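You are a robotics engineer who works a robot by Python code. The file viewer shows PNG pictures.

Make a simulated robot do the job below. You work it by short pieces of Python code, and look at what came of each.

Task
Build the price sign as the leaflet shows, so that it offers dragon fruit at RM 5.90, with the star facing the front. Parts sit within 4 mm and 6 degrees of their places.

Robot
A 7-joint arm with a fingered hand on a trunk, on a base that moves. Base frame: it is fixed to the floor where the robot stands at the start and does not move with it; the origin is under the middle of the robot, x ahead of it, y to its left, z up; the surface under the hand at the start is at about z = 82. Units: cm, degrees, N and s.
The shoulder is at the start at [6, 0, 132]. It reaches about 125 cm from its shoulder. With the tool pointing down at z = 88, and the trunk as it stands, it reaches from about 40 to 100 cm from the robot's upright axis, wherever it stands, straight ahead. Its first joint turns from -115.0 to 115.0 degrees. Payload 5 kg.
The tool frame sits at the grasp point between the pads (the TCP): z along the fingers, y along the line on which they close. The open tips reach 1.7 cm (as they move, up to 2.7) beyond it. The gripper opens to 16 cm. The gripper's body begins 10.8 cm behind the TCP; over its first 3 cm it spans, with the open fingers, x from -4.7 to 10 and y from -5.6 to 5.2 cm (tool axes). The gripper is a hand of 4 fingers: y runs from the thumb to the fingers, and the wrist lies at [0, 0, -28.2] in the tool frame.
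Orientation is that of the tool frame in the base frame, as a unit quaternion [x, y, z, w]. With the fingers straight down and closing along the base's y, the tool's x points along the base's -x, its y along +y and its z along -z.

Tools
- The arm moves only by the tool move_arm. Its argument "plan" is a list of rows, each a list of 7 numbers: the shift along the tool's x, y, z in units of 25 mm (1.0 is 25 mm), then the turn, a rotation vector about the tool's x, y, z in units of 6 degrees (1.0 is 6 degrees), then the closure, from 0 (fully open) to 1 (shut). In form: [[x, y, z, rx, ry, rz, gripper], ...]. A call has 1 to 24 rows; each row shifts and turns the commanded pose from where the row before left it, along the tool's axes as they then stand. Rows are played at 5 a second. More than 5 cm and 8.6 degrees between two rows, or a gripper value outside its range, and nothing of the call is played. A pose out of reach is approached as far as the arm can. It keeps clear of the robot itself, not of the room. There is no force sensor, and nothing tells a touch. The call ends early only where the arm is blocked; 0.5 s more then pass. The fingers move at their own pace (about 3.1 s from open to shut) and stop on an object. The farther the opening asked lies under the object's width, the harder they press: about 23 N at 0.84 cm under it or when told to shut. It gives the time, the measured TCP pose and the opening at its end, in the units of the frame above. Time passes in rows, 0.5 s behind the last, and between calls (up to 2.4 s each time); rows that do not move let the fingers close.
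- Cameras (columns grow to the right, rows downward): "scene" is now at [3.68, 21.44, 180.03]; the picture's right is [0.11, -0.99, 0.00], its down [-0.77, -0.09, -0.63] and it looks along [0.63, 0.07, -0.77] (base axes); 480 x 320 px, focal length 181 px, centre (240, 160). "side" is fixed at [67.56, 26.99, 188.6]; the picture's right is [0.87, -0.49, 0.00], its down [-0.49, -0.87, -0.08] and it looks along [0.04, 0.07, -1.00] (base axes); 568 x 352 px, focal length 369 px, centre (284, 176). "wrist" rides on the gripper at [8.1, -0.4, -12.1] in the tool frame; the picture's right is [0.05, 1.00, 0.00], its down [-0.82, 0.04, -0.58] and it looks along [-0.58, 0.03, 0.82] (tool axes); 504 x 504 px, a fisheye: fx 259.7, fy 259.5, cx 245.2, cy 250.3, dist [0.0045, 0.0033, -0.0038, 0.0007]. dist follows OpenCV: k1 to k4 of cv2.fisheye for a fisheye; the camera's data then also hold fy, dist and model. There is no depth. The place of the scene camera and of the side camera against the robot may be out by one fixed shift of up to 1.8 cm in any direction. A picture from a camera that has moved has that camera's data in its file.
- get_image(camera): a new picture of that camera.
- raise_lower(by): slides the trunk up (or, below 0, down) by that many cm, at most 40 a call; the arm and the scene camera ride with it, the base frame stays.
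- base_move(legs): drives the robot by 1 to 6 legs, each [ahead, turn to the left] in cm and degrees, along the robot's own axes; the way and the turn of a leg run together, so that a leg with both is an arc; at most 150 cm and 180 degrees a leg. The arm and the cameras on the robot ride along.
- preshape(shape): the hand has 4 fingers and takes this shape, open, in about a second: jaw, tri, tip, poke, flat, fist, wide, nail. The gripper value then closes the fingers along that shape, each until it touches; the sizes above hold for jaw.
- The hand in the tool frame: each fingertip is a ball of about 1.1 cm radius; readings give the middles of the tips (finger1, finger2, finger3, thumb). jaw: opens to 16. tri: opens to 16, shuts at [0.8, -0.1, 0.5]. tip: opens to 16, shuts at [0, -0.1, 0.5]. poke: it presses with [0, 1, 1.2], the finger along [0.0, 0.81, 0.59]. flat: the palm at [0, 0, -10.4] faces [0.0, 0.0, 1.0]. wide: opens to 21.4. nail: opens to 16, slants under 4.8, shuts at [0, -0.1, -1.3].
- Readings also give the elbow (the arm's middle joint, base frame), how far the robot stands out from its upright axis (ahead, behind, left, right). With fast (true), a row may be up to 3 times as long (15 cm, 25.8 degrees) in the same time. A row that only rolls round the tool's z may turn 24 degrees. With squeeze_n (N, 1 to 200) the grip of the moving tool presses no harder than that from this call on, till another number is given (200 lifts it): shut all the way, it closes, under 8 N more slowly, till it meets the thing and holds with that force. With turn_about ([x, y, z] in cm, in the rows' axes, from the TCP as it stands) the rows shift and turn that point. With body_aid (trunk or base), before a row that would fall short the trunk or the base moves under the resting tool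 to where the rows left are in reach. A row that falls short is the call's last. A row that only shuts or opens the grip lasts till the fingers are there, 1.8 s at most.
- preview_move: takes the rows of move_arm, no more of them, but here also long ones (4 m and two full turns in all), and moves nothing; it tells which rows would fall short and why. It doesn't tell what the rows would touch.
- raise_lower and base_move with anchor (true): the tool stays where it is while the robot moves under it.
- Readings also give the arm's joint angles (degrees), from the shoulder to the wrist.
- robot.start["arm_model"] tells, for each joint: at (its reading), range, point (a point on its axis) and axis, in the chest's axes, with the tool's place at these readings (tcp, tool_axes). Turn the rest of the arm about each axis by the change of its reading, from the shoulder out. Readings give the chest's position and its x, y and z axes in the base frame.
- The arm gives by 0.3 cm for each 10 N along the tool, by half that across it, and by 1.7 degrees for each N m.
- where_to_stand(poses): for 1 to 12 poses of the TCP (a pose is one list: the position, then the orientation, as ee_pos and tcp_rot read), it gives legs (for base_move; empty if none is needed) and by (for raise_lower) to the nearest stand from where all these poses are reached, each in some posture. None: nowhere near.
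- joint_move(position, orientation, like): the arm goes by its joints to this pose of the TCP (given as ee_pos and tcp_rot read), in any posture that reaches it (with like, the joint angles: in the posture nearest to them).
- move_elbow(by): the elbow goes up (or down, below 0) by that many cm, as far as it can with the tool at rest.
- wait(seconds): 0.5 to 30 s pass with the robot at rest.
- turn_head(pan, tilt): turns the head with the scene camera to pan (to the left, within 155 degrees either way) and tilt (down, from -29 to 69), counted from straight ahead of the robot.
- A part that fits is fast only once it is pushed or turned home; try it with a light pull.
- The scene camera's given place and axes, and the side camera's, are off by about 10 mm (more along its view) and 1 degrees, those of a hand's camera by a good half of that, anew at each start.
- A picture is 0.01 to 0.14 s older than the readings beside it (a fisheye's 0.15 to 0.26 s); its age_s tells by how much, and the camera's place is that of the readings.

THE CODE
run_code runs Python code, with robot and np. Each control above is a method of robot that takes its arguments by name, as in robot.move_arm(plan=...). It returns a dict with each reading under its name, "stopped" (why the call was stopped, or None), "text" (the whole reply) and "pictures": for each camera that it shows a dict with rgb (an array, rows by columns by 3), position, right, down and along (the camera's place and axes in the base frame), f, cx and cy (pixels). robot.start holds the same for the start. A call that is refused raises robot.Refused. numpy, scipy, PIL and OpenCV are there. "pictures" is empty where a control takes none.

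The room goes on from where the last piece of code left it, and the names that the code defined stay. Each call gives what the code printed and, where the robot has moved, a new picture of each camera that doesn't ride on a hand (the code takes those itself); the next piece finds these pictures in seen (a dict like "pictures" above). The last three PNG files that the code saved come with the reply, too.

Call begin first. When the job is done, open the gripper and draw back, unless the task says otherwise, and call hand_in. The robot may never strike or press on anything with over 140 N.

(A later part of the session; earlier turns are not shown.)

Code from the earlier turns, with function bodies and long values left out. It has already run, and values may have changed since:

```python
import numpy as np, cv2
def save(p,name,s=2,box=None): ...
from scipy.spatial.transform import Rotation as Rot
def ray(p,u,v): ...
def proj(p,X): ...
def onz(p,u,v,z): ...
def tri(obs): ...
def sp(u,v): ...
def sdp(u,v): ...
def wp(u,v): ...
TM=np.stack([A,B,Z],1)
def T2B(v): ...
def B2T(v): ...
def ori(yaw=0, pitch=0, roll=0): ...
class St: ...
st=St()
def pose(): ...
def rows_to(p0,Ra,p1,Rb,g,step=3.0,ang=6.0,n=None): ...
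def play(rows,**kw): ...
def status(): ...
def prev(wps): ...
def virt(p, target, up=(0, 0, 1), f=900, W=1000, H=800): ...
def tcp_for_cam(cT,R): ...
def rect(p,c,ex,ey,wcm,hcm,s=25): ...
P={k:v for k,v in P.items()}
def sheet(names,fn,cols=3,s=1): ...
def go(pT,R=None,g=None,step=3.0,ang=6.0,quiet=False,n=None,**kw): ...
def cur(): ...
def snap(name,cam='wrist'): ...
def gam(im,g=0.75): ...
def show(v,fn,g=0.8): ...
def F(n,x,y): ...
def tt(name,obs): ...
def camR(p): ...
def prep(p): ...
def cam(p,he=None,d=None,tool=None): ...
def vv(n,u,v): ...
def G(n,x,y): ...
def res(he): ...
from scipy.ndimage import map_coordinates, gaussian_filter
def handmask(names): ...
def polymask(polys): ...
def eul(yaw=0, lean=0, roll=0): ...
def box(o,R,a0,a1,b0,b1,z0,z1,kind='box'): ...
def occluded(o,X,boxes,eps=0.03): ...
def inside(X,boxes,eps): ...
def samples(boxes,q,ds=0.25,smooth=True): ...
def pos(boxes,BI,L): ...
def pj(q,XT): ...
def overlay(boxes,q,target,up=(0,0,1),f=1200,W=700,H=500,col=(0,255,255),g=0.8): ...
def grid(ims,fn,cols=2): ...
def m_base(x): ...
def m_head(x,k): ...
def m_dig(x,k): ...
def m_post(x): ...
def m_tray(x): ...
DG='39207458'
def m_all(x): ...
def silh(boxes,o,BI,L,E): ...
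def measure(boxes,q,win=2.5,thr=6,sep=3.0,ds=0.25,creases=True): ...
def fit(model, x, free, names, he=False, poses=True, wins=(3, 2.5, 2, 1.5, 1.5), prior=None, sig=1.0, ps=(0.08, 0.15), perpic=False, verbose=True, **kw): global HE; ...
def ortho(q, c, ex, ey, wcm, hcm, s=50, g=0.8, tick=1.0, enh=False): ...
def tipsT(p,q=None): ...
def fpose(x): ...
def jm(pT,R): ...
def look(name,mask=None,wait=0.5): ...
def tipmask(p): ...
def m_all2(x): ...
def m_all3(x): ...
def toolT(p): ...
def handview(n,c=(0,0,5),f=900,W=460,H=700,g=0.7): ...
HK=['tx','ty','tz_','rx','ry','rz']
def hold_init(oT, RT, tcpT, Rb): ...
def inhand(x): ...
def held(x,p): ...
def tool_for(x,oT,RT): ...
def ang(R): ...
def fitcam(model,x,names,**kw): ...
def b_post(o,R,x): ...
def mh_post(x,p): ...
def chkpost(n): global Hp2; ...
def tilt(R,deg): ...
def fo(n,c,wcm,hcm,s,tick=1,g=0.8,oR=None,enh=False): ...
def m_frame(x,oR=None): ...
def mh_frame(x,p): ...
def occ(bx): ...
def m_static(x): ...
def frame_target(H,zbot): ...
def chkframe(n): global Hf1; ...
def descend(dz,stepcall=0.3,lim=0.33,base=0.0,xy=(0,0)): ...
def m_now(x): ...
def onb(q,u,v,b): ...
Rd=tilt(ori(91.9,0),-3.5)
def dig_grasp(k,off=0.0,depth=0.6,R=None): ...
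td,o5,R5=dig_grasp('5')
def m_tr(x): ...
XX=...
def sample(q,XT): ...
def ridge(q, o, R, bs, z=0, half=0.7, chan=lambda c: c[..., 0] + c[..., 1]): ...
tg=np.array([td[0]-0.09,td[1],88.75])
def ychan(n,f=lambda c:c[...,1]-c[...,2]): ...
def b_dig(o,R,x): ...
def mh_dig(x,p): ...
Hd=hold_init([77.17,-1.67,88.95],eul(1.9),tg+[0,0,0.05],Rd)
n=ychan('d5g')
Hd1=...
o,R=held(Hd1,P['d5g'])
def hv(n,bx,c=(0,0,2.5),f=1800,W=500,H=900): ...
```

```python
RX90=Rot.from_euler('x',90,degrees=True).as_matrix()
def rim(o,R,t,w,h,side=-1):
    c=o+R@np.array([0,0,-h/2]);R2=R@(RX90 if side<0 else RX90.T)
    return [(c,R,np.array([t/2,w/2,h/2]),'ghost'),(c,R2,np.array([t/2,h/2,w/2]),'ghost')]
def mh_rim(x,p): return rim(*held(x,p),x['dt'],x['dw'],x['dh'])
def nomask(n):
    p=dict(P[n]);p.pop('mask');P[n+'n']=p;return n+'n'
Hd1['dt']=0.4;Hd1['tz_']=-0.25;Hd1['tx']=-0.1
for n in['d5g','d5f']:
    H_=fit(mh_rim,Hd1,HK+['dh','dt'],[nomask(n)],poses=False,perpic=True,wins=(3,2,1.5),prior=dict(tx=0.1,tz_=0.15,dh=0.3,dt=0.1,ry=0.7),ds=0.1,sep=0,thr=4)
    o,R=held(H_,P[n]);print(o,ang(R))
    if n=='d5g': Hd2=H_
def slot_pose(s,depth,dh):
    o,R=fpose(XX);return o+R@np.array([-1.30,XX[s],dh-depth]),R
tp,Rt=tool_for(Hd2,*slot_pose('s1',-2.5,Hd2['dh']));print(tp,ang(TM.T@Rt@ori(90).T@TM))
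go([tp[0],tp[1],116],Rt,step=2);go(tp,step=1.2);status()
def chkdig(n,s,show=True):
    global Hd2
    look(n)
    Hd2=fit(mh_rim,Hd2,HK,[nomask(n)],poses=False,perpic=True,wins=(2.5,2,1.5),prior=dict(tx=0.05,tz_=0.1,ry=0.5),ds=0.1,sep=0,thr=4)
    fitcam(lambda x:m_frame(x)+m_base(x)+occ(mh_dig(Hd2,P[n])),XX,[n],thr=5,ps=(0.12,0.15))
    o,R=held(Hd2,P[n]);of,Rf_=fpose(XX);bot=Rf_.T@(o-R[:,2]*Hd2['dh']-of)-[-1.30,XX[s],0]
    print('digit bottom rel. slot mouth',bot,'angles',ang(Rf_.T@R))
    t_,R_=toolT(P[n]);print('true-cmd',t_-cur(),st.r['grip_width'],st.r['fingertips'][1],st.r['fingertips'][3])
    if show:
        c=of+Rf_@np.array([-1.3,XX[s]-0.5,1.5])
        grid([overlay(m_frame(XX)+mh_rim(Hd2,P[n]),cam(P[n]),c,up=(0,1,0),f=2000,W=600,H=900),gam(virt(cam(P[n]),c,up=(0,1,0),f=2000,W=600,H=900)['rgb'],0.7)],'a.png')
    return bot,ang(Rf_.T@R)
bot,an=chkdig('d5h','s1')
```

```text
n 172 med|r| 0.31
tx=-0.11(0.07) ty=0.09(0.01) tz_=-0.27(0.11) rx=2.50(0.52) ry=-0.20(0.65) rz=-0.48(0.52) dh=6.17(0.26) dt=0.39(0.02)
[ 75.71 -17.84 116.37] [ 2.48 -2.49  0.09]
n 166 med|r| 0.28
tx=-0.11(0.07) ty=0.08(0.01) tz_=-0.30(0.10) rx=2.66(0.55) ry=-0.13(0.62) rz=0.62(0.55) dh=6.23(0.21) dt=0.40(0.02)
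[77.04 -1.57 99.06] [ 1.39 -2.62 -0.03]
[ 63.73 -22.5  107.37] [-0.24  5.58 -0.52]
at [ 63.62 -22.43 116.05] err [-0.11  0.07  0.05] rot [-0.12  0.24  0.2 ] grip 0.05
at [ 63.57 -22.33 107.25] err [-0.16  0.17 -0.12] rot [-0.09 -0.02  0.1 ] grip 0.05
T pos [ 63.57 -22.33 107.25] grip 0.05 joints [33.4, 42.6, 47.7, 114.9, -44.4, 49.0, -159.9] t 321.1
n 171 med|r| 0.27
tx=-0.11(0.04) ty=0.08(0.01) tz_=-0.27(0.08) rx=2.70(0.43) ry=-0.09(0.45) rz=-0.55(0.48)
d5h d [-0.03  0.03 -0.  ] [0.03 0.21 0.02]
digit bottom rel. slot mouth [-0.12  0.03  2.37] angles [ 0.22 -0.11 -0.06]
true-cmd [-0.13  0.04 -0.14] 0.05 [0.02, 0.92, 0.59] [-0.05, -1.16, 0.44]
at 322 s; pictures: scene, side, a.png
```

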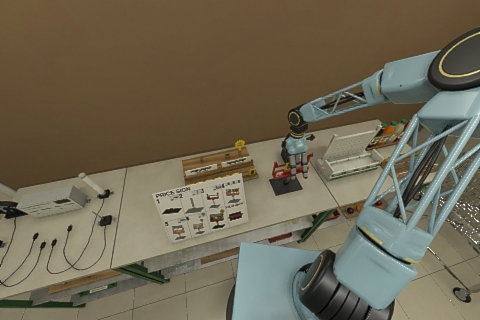

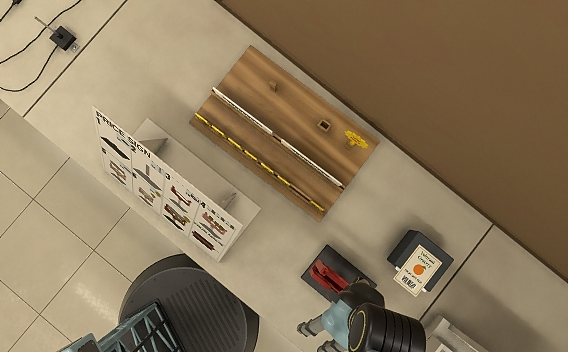

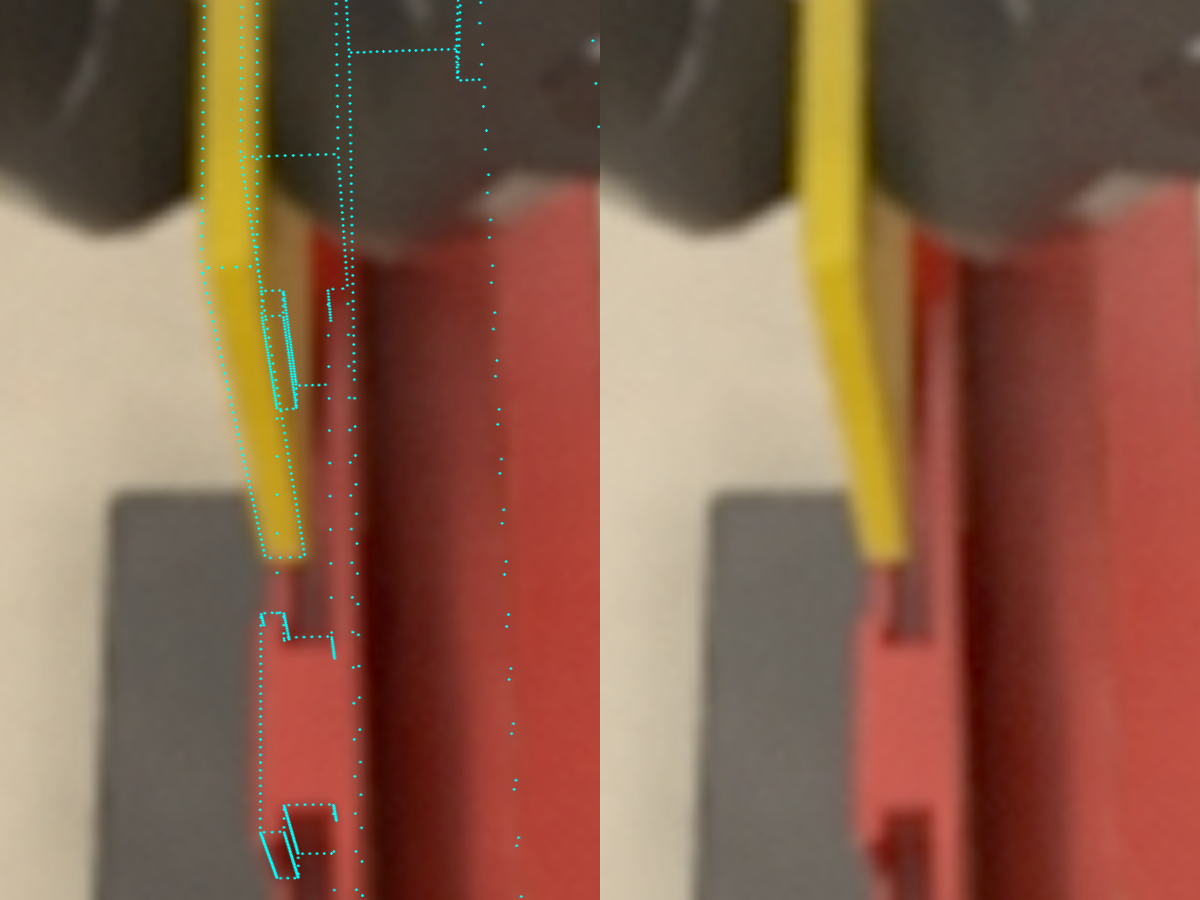

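```python
go(cur()+[0.12,-0.04,-2.12],step=0.4);bot,an=chkdig('d5i','s1')
```

```text
at [ 63.75 -22.45 105.14] err [-0.1   0.09 -0.11] rot [-0.09 -0.02  0.1 ] grip 0.05
n 171 med|r| 0.25
tx=-0.11(0.04) ty=0.08(0.01) tz_=-0.29(0.07) rx=2.52(0.44) ry=-0.02(0.45) rz=-0.58(0.47)
d5i d [ 0.1  -0.04 -0.12] [0.07 0.13 0.1 ]
digit bottom rel. slot mouth [-0.09 -0.04  0.36] angles [ 0.25  0.08 -0.15]
true-cmd [-0.19  0.01 -0.04] 0.05 [0.02, 0.92, 0.59] [-0.05, -1.16, 0.44]
at 324 s; pictures: scene, side, a.png
```

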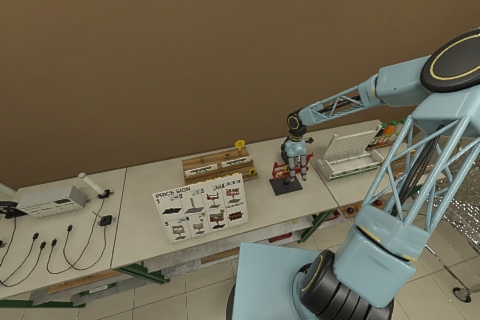

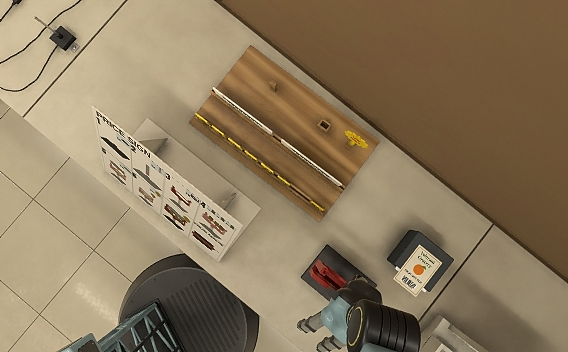

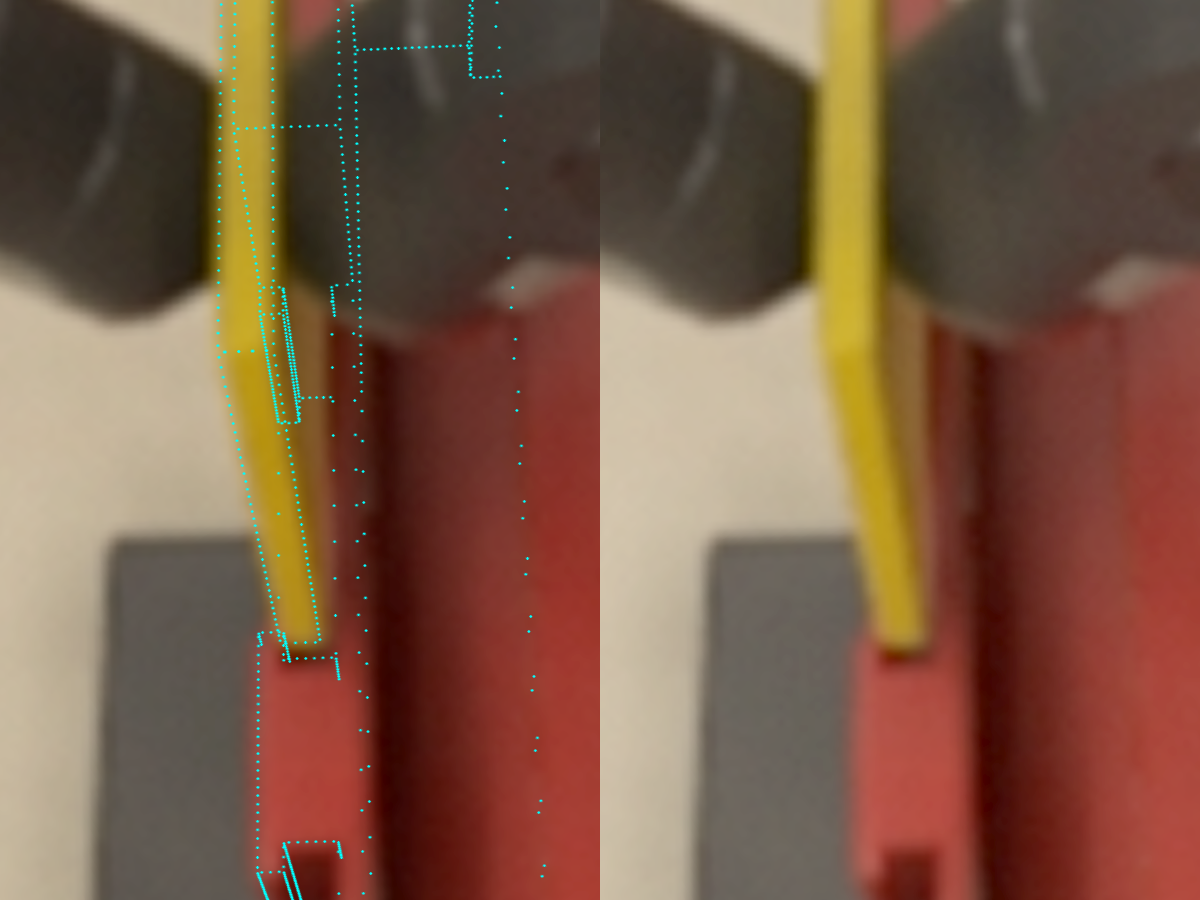

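```python
go(cur()+[0.06,0.02,0],n=1)
go(cur()+[0,0,-0.7],step=0.12);bot,an=chkdig('d5j','s1');print(tipsT(P['d5j'])[[1,3]]-fpose(XX)[0])
```

```text
at [ 63.75 -22.46 105.15] err [-0.16  0.06 -0.1 ] rot [-0.09 -0.02  0.1 ] grip 0.05
at [ 63.89 -22.37 104.71] err [-0.03  0.15  0.16] rot [-0.09 -0.02  0.1 ] grip 0.05
n 171 med|r| 0.26
tx=-0.11(0.04) ty=0.09(0.01) tz_=-0.31(0.07) rx=2.55(0.44) ry=0.02(0.44) rz=-0.66(0.51)
d5j d [ 0.09  0.07 -0.01] [0.15 0.19 0.05]
digit bottom rel. slot mouth [ 0.06 -0.04 -0.28] angles [ 0.38  0.05 -0.14]
true-cmd [-0.1  -0.01 -0.  ] 0.05 [0.02, 0.92, 0.59] [-0.05, -1.16, 0.44]
[[-2.21  3.15  5.04]
 [-0.13  3.22  4.99]]
at 326 s; pictures: scene, side, a.png
```

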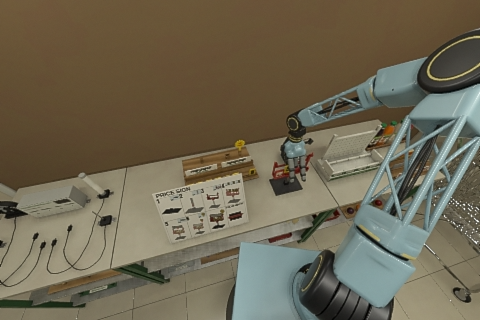

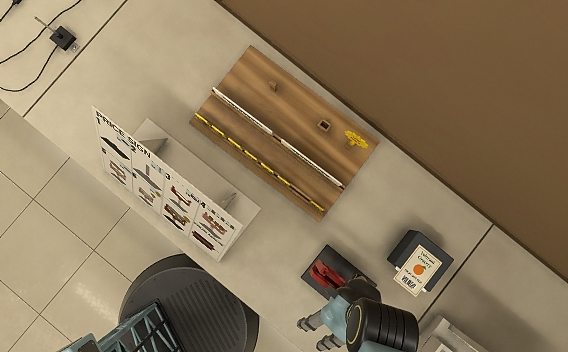

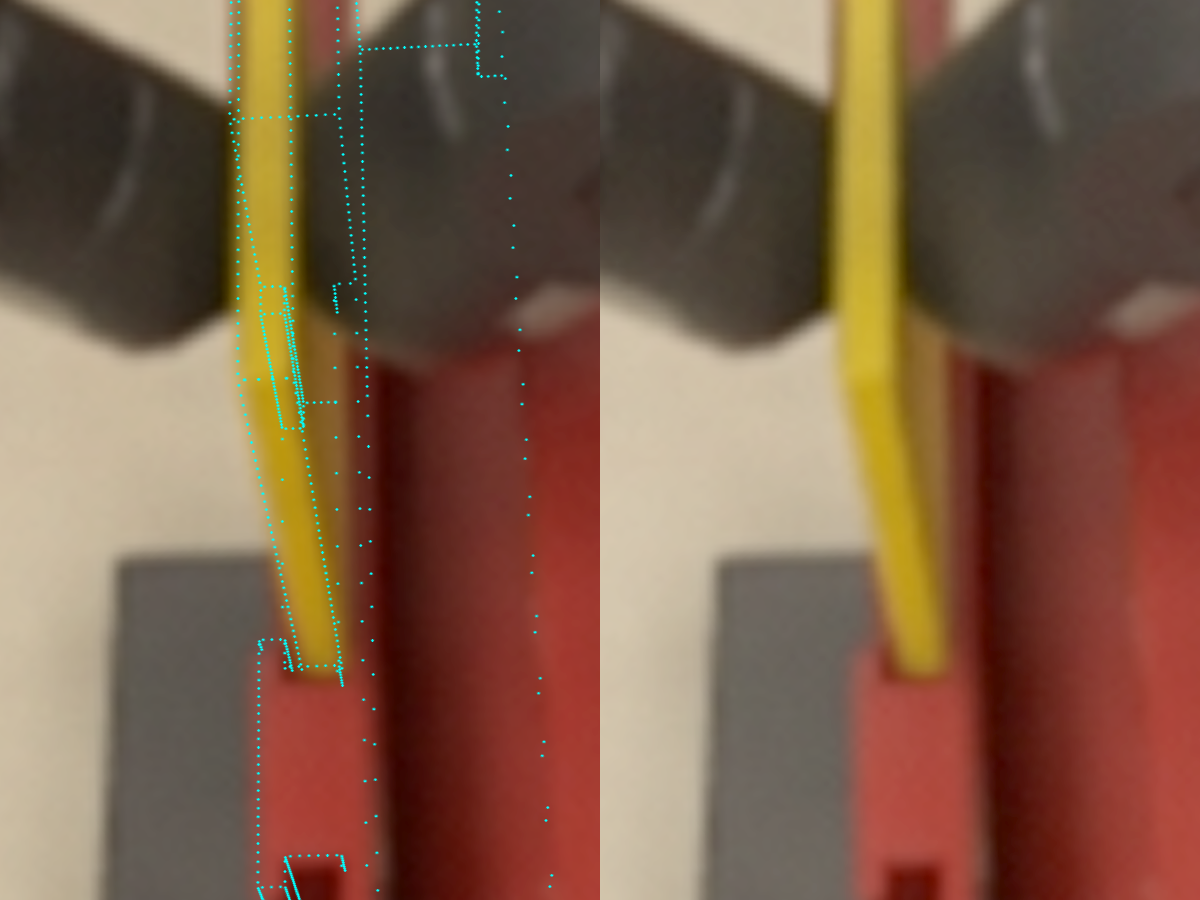

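```python
go(cur()+[0,0,0.35],n=2);go(cur()+[-0.08,0.02,0],n=1);bot,an=chkdig('d5k','s1',False)
k1=gam(virt(cam(P['d5k']),fpose(XX)[0]+[-1.3,2.0,0.3],up=(0,1,0),f=3000,W=500,H=600)['rgb'],0.7)
go(cur()+[0,0,-0.5],step=0.12);bot,an=chkdig('d5l','s1',False);print(tipsT(P['d5l'])[[1,3]]-fpose(XX)[0])
k2=gam(virt(cam(P['d5l']),fpose(XX)[0]+[-1.3,2.0,0.3],up=(0,1,0),f=3000,W=500,H=600)['rgb'],0.7)
grid([k1,k2],'a.png')
```

```text
at [ 63.96 -22.54 104.99] err [ 0.05 -0.02  0.09] rot [-0.09 -0.02  0.1 ] grip 0.05
at [ 63.82 -22.42 104.9 ] err [-0.01  0.08 -0.  ] rot [-0.09 -0.02  0.1 ] grip 0.05
n 168 med|r| 0.26
tx=-0.10(0.04) ty=0.09(0.01) tz_=-0.32(0.07) rx=2.48(0.46) ry=0.07(0.43) rz=-0.79(0.47)
d5k d [ 0.08 -0.09 -0.07] [0.08 0.1  0.02]
digit bottom rel. slot mouth [ 0.02 -0.06  0.02] angles [ 0.48  0.13 -0.2 ]
true-cmd [-0.05 -0.03 -0.05] 0.05 [0.02, 0.92, 0.59] [-0.05, -1.16, 0.44]
at [ 63.84 -22.27 104.36] err [ 0.01  0.23 -0.04] rot [-0.09 -0.02  0.1 ] grip 0.05
n 166 med|r| 0.25
tx=-0.10(0.04) ty=0.09(0.01) tz_=-0.33(0.07) rx=2.51(0.46) ry=0.08(0.48) rz=-0.74(0.47)
d5l d [-0.06 -0.   -0.01] [0.08 0.17 0.12]
digit bottom rel. slot mouth [-0.04 -0.04 -0.5 ] angles [ 0.52  0.12 -0.17]
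true-cmd [-0.11 -0.02 -0.09] 0.05 [0.02, 0.92, 0.59] [-0.05, -1.16, 0.44]
[[-2.3   3.15  4.8 ]
 [-0.21  3.22  4.75]]
at 329 s; pictures: scene, side, a.png
```

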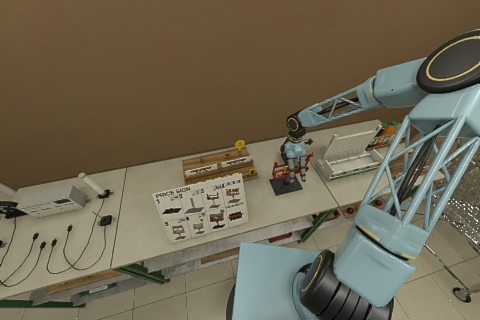

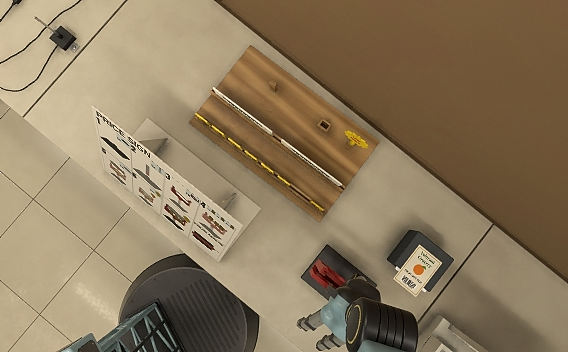

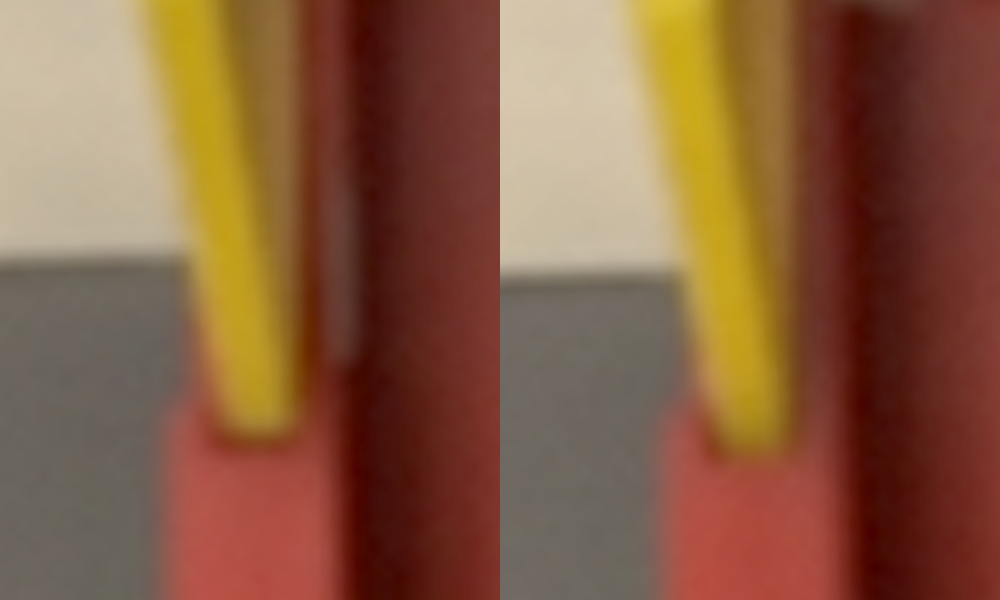

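```python
go(cur(),g=0.945);look('d5m',wait=1.0);print(st.r['grip_width'],st.r['fingertips'])
go(cur()+[-0.1,0,2.5],step=0.5);look('d5n')
of,Rf_=fpose(XX)
grid([gam(virt(cam(P[n]),of+[-1.3,2.5,2],up=(0,1,0),f=1300,W=600,H=800)['rgb'],0.7) for n in('d5m','d5n')],'a.png')
```

```text
at [ 63.83 -22.27 104.39] err [-0.    0.23 -0.01] rot [-0.09 -0.02  0.1 ] grip 0.91
0.91 [[2.98, 10.72, 0.03], [0.05, 1.53, 0.75], [-2.93, 10.0, 0.23], [-0.04, -1.69, 0.34]]
at [ 63.74 -22.49 106.82] err [ 0.01  0.01 -0.08] rot [-0.12 -0.18  0.1 ] grip 0.84
at 333 s; pictures: scene, side, a.png
```

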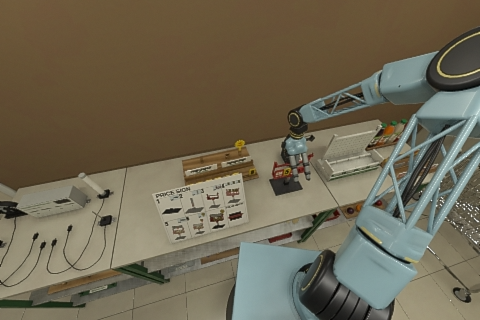

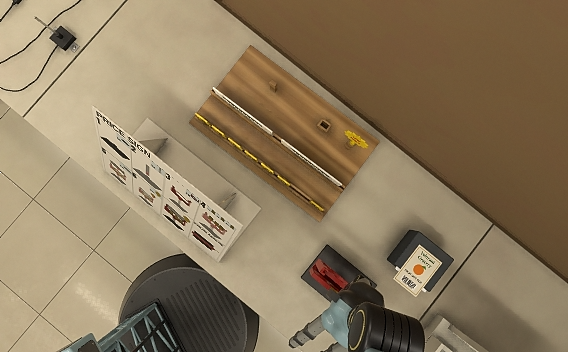

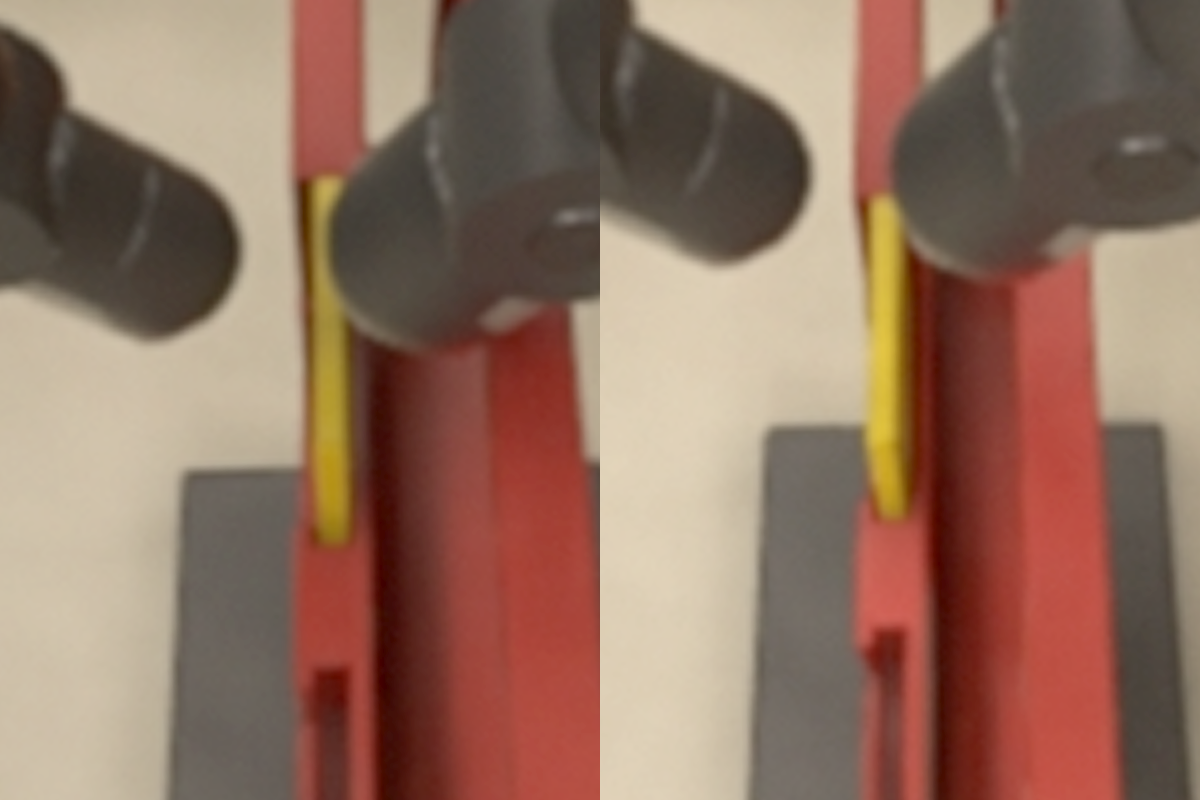

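```python
go(cur()+[0,0,9],step=1.5,g=0.85)
Rd=tilt(ori(91.9,0),-4.5)
go([76,-12,116],Rd);go([83,0,114]);go([83,26.3,112]);status()
jm([83,26.3,108],Rd)
go([82,26.3,99],step=2)
def dig_hover(k,off=0.0,R=None):
    R=Rd if R is None else R
    o=np.array([XX['d'+k+'a'],XX['d'+k+'b'],88.96]);RR=eul(1.9)
    return o+RR@np.array([0,off,-0.58])-B2T(R@np.array([0,0.03,0.5])),o,RR
td,o9,R9=dig_hover('9');print(td)
go(td+[0,0,7],step=1.5);go(td+[0,0,2],step=1)
def ends(q,o,R,ac,z=0,half=3.0):
    s=np.arange(-half,half,0.01);X=np.array([[o+R@np.array([ac+da,b,z]) for b in s] for da in(-.08,0,.08)]);c=sample(q,X).mean(0);f=c[:,0]+c[:,1]+c[:,2]
    g=np.gradient(gaussian_filter(f,4));lo=s<-1.4;hi=s>1.4
    return s[lo][g[lo].argmax()],s[hi][g[hi].argmin()]
def meas_dig(n,o,R):
    look(n);q=cam(P[n]);rr=ridge(q,o,R,[-1.5,-0.7,0,0.7,1.5]);e=ends(q,o,R,rr[:,1].mean())
    top=o+R@np.array([rr[:,1].mean(),np.mean(e),0]);t_=toolT(P[n])[0]
    print('ridge',rr[:,1],rr[:,2],'ends',e,'top',top,'tool-cmd',t_-cur())
    return top-(t_-cur())*[1,1,0]
tops=[meas_dig('d9a',o9,R9)]
go(td+[0,0,1.6],step=1);tops.append(meas_dig('d9b',o9,R9));print(tops)
grid([overlay(m_tr(XX),cam(P['d9b']),td,up=(0,1,0),f=450,W=1200,H=700)],'a.png',1);status()
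```

```text
at [ 63.58 -22.28 115.88] err [-0.15  0.22 -0.02] rot [-0.03 -0.12  0.  ] grip 2.37
at [ 75.84 -11.69 115.94] err [-0.16  0.31 -0.06] rot [-0.05  0.14 -0.3 ] grip 2.37
at [ 83.07  -0.05 113.84] err [ 0.07 -0.05 -0.16] rot [-0.18  0.33 -0.2 ] grip 2.37
at [ 82.81  26.21 112.06] err [-0.19 -0.09  0.06] rot [-0.13  0.07 -0.04] grip 2.37
T pos [ 82.81  26.21 112.06] grip 2.37 joints [-17.3, 57.7, 48.4, 75.7, -40.4, 69.0, -134.7] t 340.4
jm [ 83.07  26.37 107.99] err [ 0.07  0.07 -0.01] rot [ 0.03  0.05 -0.05] None
at [82.02 26.23 99.04] err [ 0.02 -0.07  0.04] rot [ 0.03  0.05 -0.05] grip 2.37
[76.37 26.3  88.88]
at [76.33 26.49 95.68] err [-0.04  0.19 -0.2 ] rot [-0.   -0.11 -0.05] grip 2.37
at [76.29 26.53 90.93] err [-0.08  0.23  0.05] rot [ 0.03  0.05 -0.05] grip 2.37
ridge [-0.21 -0.23 -0.2  -0.21 -0.23] [0.41 0.42 0.43 0.44 0.4 ] ends (np.float64(-1.9300000000000228), np.float64(2.119999999999891)) top [76.08 26.38 88.96] tool-cmd [-0.15  0.17  0.04]
at [76.32 26.51 90.44] err [-0.05  0.22 -0.04] rot [ 0.03  0.05 -0.05] grip 2.37
ridge [-0.28 -0.28 -0.27 -0.28 -0.28] [0.41 0.41 0.44 0.41 0.39] ends (np.float64(-1.9900000000000215), np.float64(2.109999999999891)) top [76.01 26.35 88.96] tool-cmd [-0.19  0.11  0.08]
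[array([76.23, 26.22, 88.96]), array([76.2 , 26.24, 88.96])]
T pos [76.3  26.5  90.47] grip 2.37 joints [-20.5, 67.2, 39.3, 86.3, -48.3, 49.3, -125.9] t 347.3
at 347 s; pictures: scene, side, a.png
```

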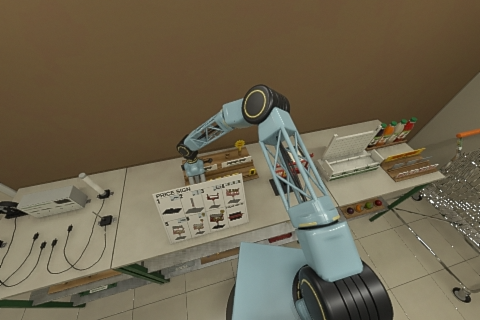

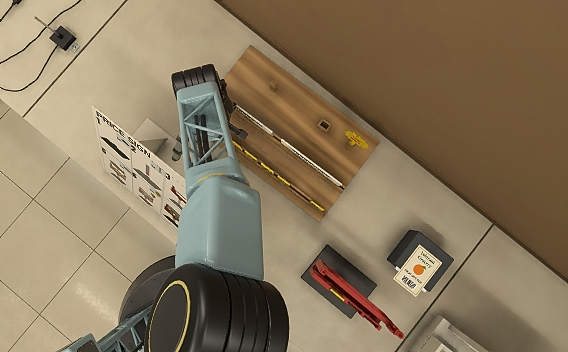

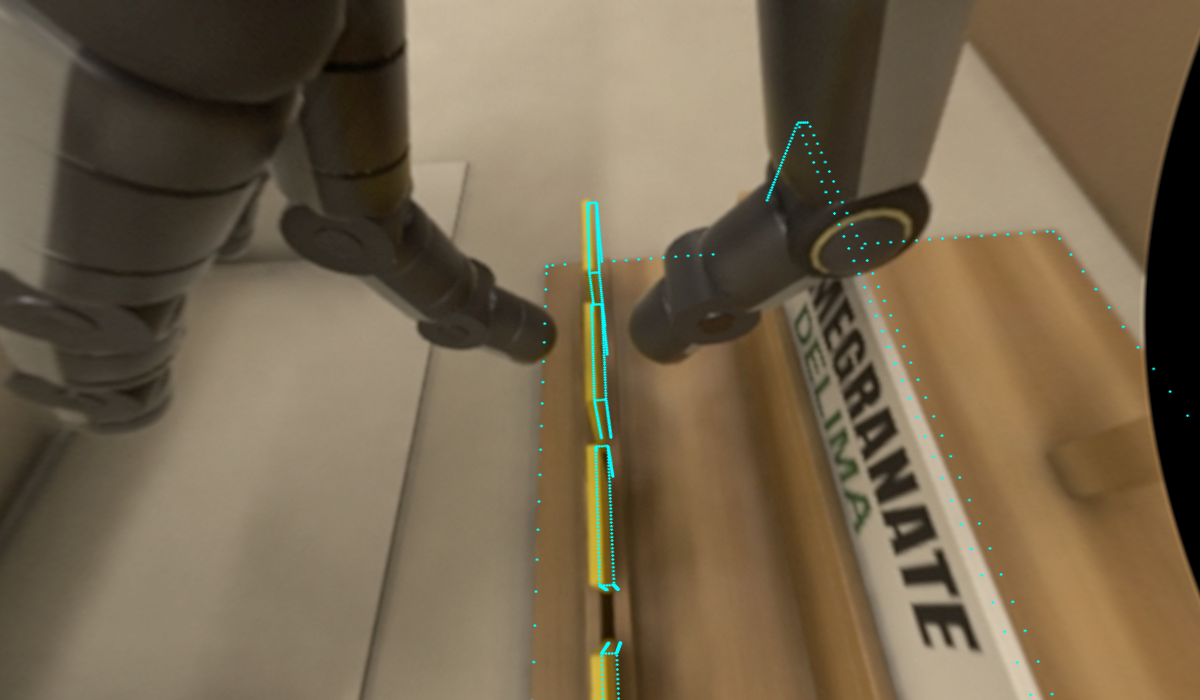

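```python
tg=np.array([76.32,26.23,88.83])
go(tg,step=0.7);go(cur(),g=0.93,squeeze_n=10);look('d9c')
go(cur(),g=1.0,squeeze_n=10);look('d9d',wait=1.5);print(st.r['grip_width'],st.r['fingertips'])
go(tg+[0,0,3.5],step=0.4);look('d9e');print(st.r['grip_width'],st.r['fingertips'])
go(tg+[0,0,8],step=1);go([78.5,26.2,100],step=1.2);go([83,26,101.5],step=1.5);look('d9f');print(st.r['grip_width'],st.r['fingertips'])
grid([handview(n,(0,0,2.5),f=1000,W=350,H=700) for n in('d9c','d9d','d9e','d9f')],'a.png',4)
```

```text
at [76.38 26.23 88.67] err [ 0.06  0.   -0.16] rot [ 0.03  0.05 -0.05] grip 2.37
at [76.39 26.25 88.69] err [ 0.07  0.02 -0.14] rot [ 0.03  0.05 -0.05] grip 1.22
at [76.39 26.27 88.68] err [ 0.07  0.04 -0.15] rot [ 0.03  0.05 -0.05] grip 0.17
0.17 [[2.97, 9.78, 0.4], [0.07, 0.97, 0.56], [-3.0, 10.06, 0.2], [0.05, -1.27, 0.3]]
at [76.35 26.33 92.38] err [0.03 0.1  0.05] rot [-0.   -0.11 -0.05] grip 0.17
0.17 [[2.97, 9.78, 0.4], [0.07, 0.97, 0.56], [-3.0, 10.06, 0.2], [0.05, -1.27, 0.3]]
at [76.59 26.41 96.81] err [ 0.27  0.18 -0.02] rot [-0.   -0.11 -0.05] grip 0.17
at [ 78.49  26.16 100.09] err [-0.01 -0.04  0.09] rot [ 0.03  0.05 -0.05] grip 0.17
at [ 82.9   26.04 101.4 ] err [-0.1   0.04 -0.1 ] rot [0.06 0.21 0.04] grip 0.17
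0.17 [[2.97, 9.78, 0.4], [0.07, 0.97, 0.56], [-3.0, 10.06, 0.2], [0.05, -1.27, 0.3]]
at 360 s; pictures: scene, side, a.png
```

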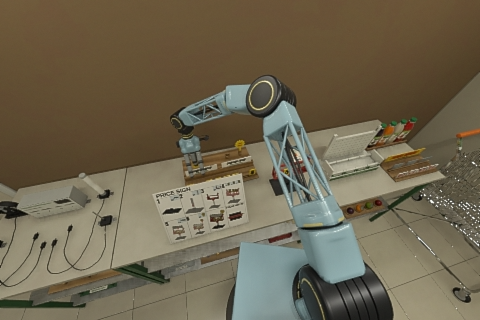

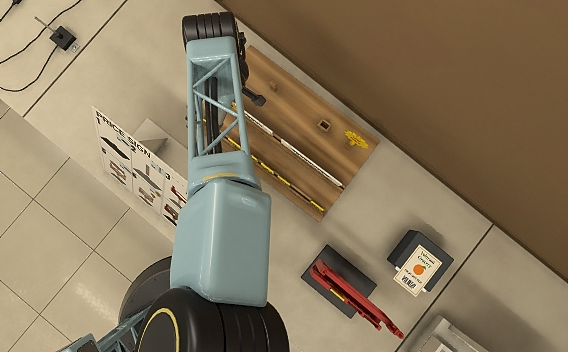

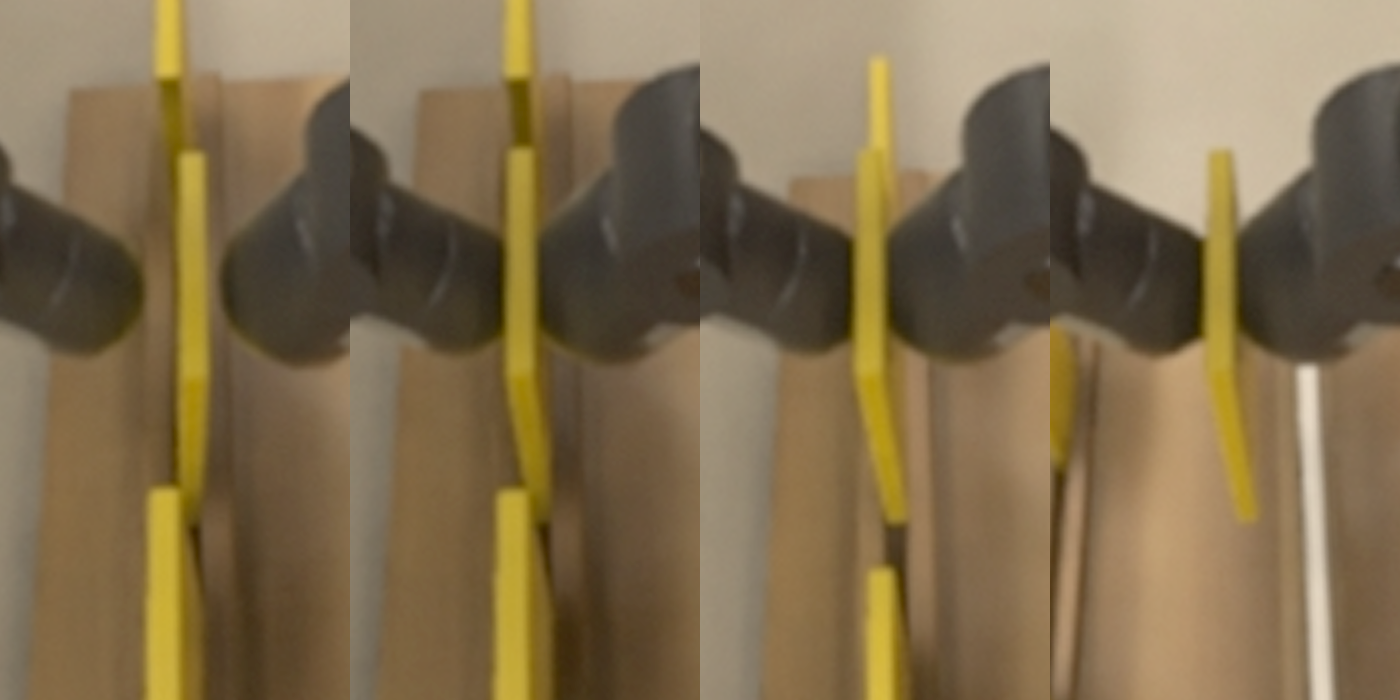

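```python
go([83,24,112],step=2);go([82,0,116],step=2.5);go([74,-20,116],step=2.5);look('d9g')
Hd2=fit(mh_rim,Hd2,HK,[nomask('d9g')],poses=False,perpic=True,wins=(4,3,2,1.5),prior=dict(tx=0.1,tz_=0.15,ry=0.7),ds=0.1,sep=0,thr=4)
XX.update(s1=3.25,s2=-2.73,s3=-7.60)
tp,Rt=tool_for(Hd2,*slot_pose('s2',-2.5,Hd2['dh']));print(tp,ang(TM.T@Rt@ori(90).T@TM))
go([tp[0],tp[1],116],Rt,step=2);go(tp,step=1.2);status()
bot,an=chkdig('d9h','s2')
```

```text
at [ 83.07  23.95 111.98] err [ 0.07 -0.05 -0.02] rot [ 0.09 -0.05 -0.05] grip 0.18
at [ 81.87  -0.03 115.98] err [-0.13 -0.03 -0.02] rot [ 0.19  0.02 -0.06] grip 0.15
at [ 74.09 -19.86 115.73] err [ 0.09  0.14 -0.27] rot [ 0.19  0.02 -0.06] grip 0.15
n 165 med|r| 0.31
tx=-0.10(0.07) ty=0.09(0.01) tz_=-0.32(0.12) rx=2.09(0.48) ry=0.08(0.60) rz=-0.09(0.60)
[ 63.76 -28.49 107.35] [ 0.16  5.16 -0.21]
at [ 63.63 -28.39 115.87] err [-0.12  0.1  -0.13] rot [0.05 0.4  0.22] grip 0.15
at [ 63.83 -28.56 107.09] err [ 0.07 -0.07 -0.26] rot [-0.15 -0.14 -0.12] grip 0.15
T pos [ 63.83 -28.56 107.09] grip 0.15 joints [41.6, 47.6, 53.1, 111.5, -50.2, 53.6, -162.2] t 370.2
n 170 med|r| 0.2
tx=-0.08(0.04) ty=0.10(0.01) tz_=-0.31(0.07) rx=1.43(0.42) ry=0.17(0.44) rz=-0.14(0.50)
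d9h d [-0.01  0.03  0.03] [ 0.11 -0.01  0.06]
digit bottom rel. slot mouth [-0.12 -0.16  2.3 ] angles [-0.05  0.68 -0.12]
true-cmd [-0.04 -0.14 -0.19] 0.15 [0.07, 0.97, 0.56] [-0.03, -1.2, 0.43]
at 371 s; pictures: scene, side, a.png
```

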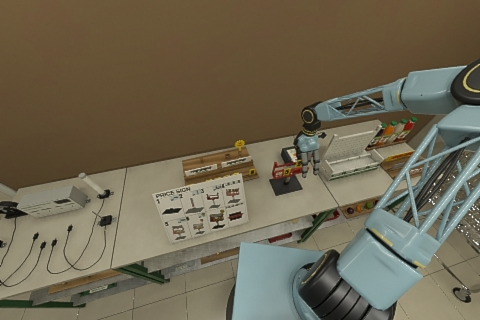

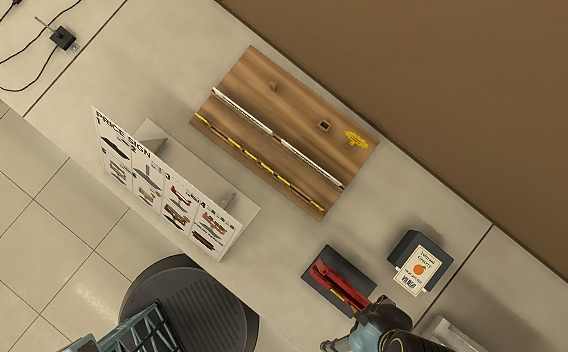

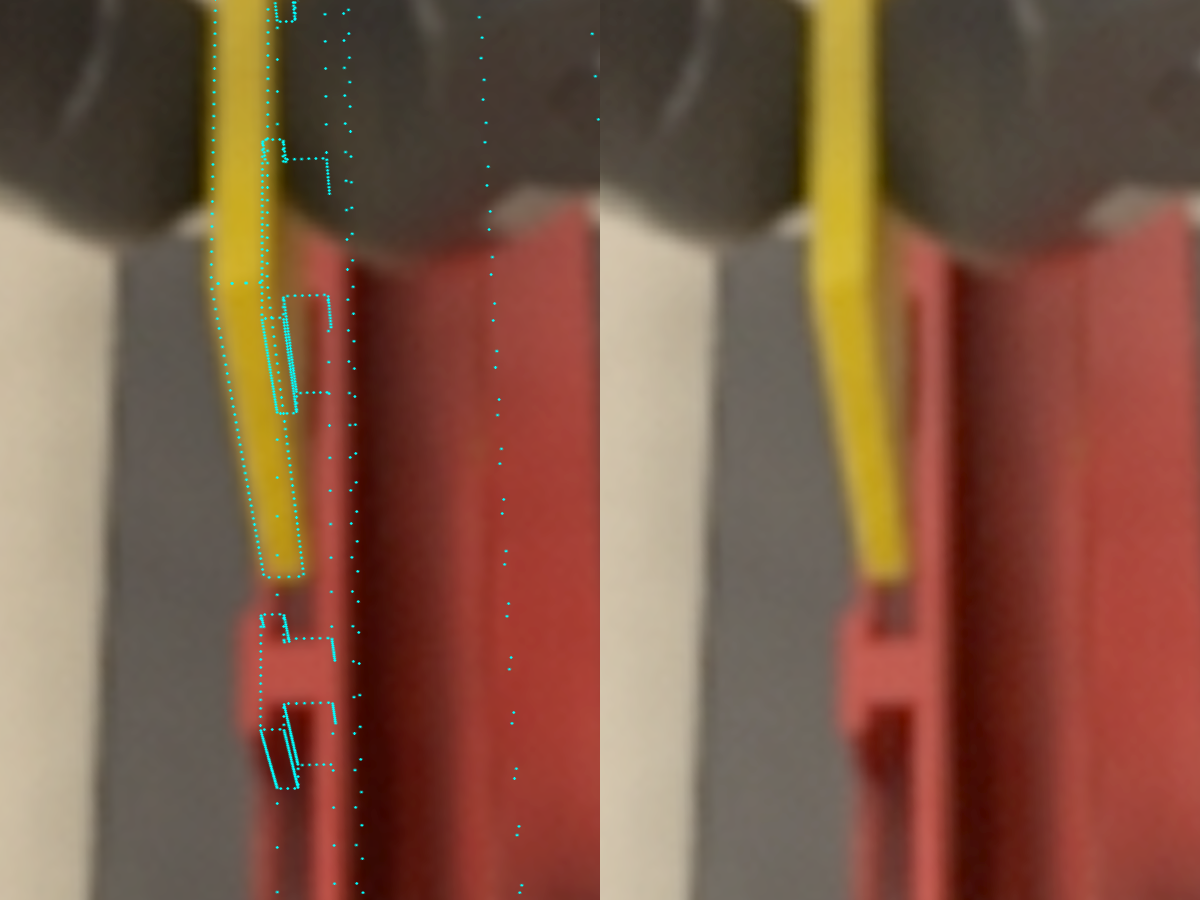

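```python
FK=['fa','fb','fz','fyaw','flean','froll']
placed=['s1']
def m_placed(x):
    o,R=fpose(x);return [(*b_dig(o+R@np.array([-1.3,x[s],3.1]),R,dict(dt=0.4,dw=4,dh=6))[0][:3],'occ') for s in placed]
def chkdig(n,s,show=True,new=True):
    global Hd2,XX
    if new: look(n)
    P[n]['d']=np.zeros(6)
    Hd2=fit(mh_rim,Hd2,HK,[nomask(n)],poses=False,perpic=True,wins=(2.5,2,1.5),prior=dict(tx=0.05,tz_=0.1,ry=0.5),ds=0.1,sep=0,thr=4,verbose=False)
    Xn=fit(lambda x:m_frame(x)+m_placed(x)+occ(mh_dig(Hd2,P[n])),XX,FK,[n],poses=False,wins=(4,3,2,1.5),thr=5,prior=dict(fa=0.3,fb=0.2,fz=0.15,fyaw=1.5,flean=1,froll=0.6))
    o,R=held(Hd2,P[n]);of,Rf_=fpose(Xn);bot=Rf_.T@(o-R[:,2]*Hd2['dh']-of)-[-1.30,XX[s],0]
    print('digit bottom rel. slot mouth',bot,'angles',ang(Rf_.T@R))
    t_,R_=toolT(P[n]);print('read-cmd',t_-cur(),st.r['grip_width'],'thumb rel frame',Rf_.T@(tipsT(P[n])[3]-of))
    c=of+Rf_@np.array([-1.3,XX[s]-0.5,1.5])
    if show: grid([overlay(m_frame(Xn)+mh_rim(Hd2,P[n]),cam(P[n]),c,up=(0,1,0),f=2000,W=500,H=900),gam(virt(cam(P[n]),c,up=(0,1,0),f=2000,W=500,H=900)['rgb'],0.7),overlay(m_frame(Xn)+m_base(Xn),cam(P[n]),c,up=(0,1,0),f=520,W=400,H=900)],'a.png',3)
    st.Xn=Xn
    return bot,ang(Rf_.T@R)
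bot,an=chkdig('d9h','s2',new=False)
```

```text
n 283 med|r| 0.36
fa=64.94(0.01) fb=-25.75(0.02) fz=98.95(0.05) fyaw=-0.55(0.07) flean=-0.36(0.16) froll=-0.88(0.17)
digit bottom rel. slot mouth [ 0.03 -0.21  2.29] angles [0.76 0.63 0.33]
read-cmd [-0.03 -0.16 -0.22] 0.15 thumb rel frame [ 0.02 -3.    7.6 ]
at 371 s; pictures: a.png
```

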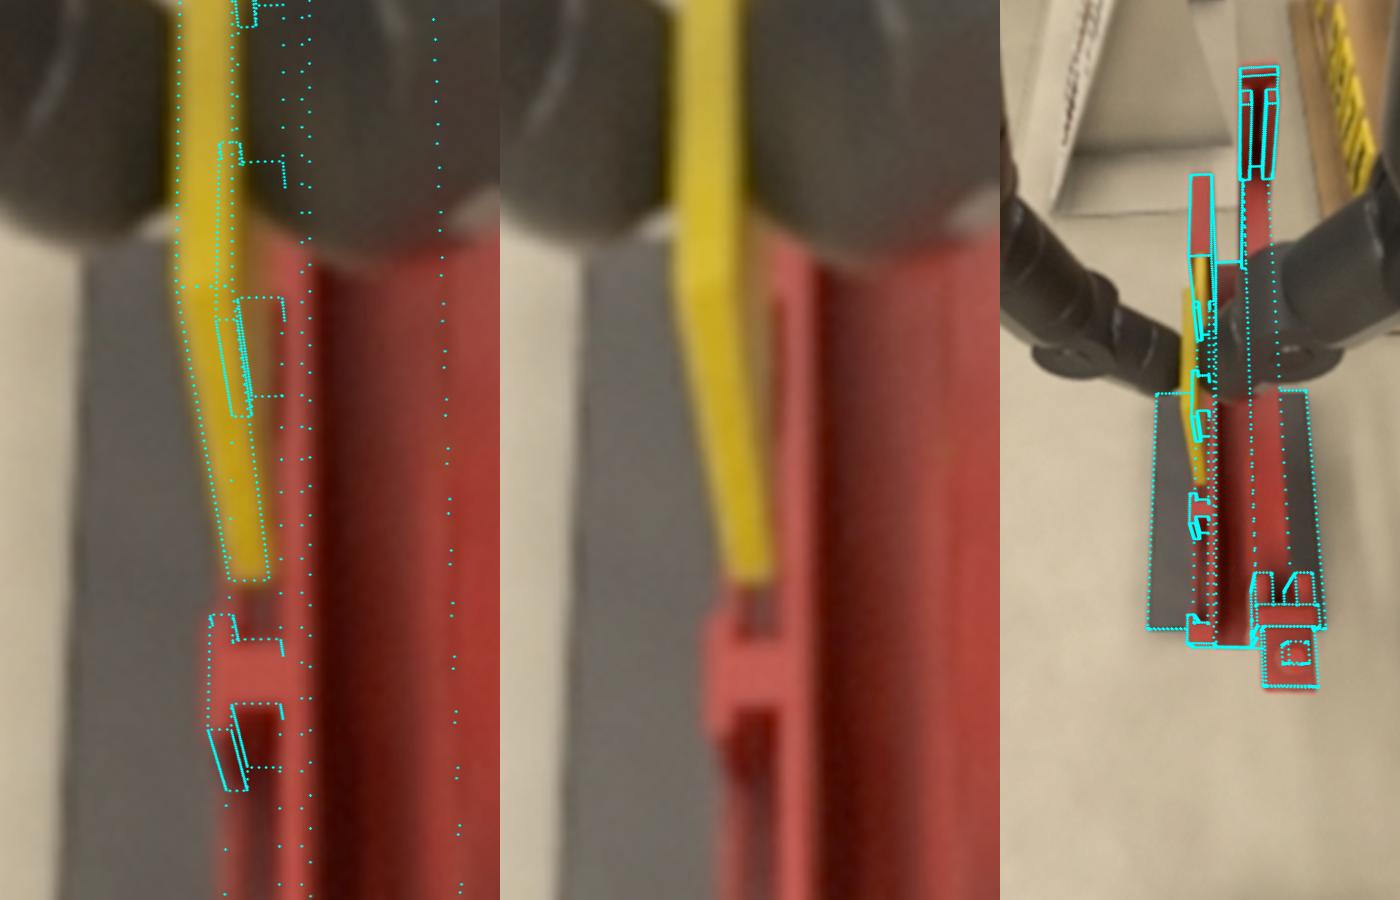

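```python
XX.update({k:st.Xn[k] for k in FK})
def adjust(n,H,plocal,bot,an,hz,rot=1.0,step=0.4):
    # turn about the held part's point plocal by -an, shift so that its offset bot becomes (0,0,hz)
    t,R=inhand(H);Rt=TM.T@st.cR;piv=cur()+Rt@(t+R@np.array(plocal))
    dR=eul(*(np.array(an)*rot)).T
    newp=piv+dR@(cur()-piv)+(np.array([0,0,hz])-bot)
    go(newp,TM@dR@Rt,step=step,ang=0.5)
adjust('d9h',Hd2,[0,0,-Hd2['dh']],bot,an,0.3,rot=0.8)
bot,an=chkdig('d9i','s2')
```

```text
at [ 63.72 -28.38 105.1 ] err [ 0.04 -0.12 -0.26] rot [ 0.02  0.04 -0.09] grip 0.15
n 323 med|r| 0.33
fa=64.99(0.01) fb=-25.72(0.02) fz=99.16(0.04) fyaw=-0.69(0.06) flean=-0.71(0.14) froll=-0.87(0.16)
digit bottom rel. slot mouth [-0.11  0.02  0.29] angles [0.36 0.43 0.17]
read-cmd [-0.09 -0.14 -0.04] 0.15 thumb rel frame [-0.14 -2.76  5.6 ]
at 373 s; pictures: scene, side, a.png
```

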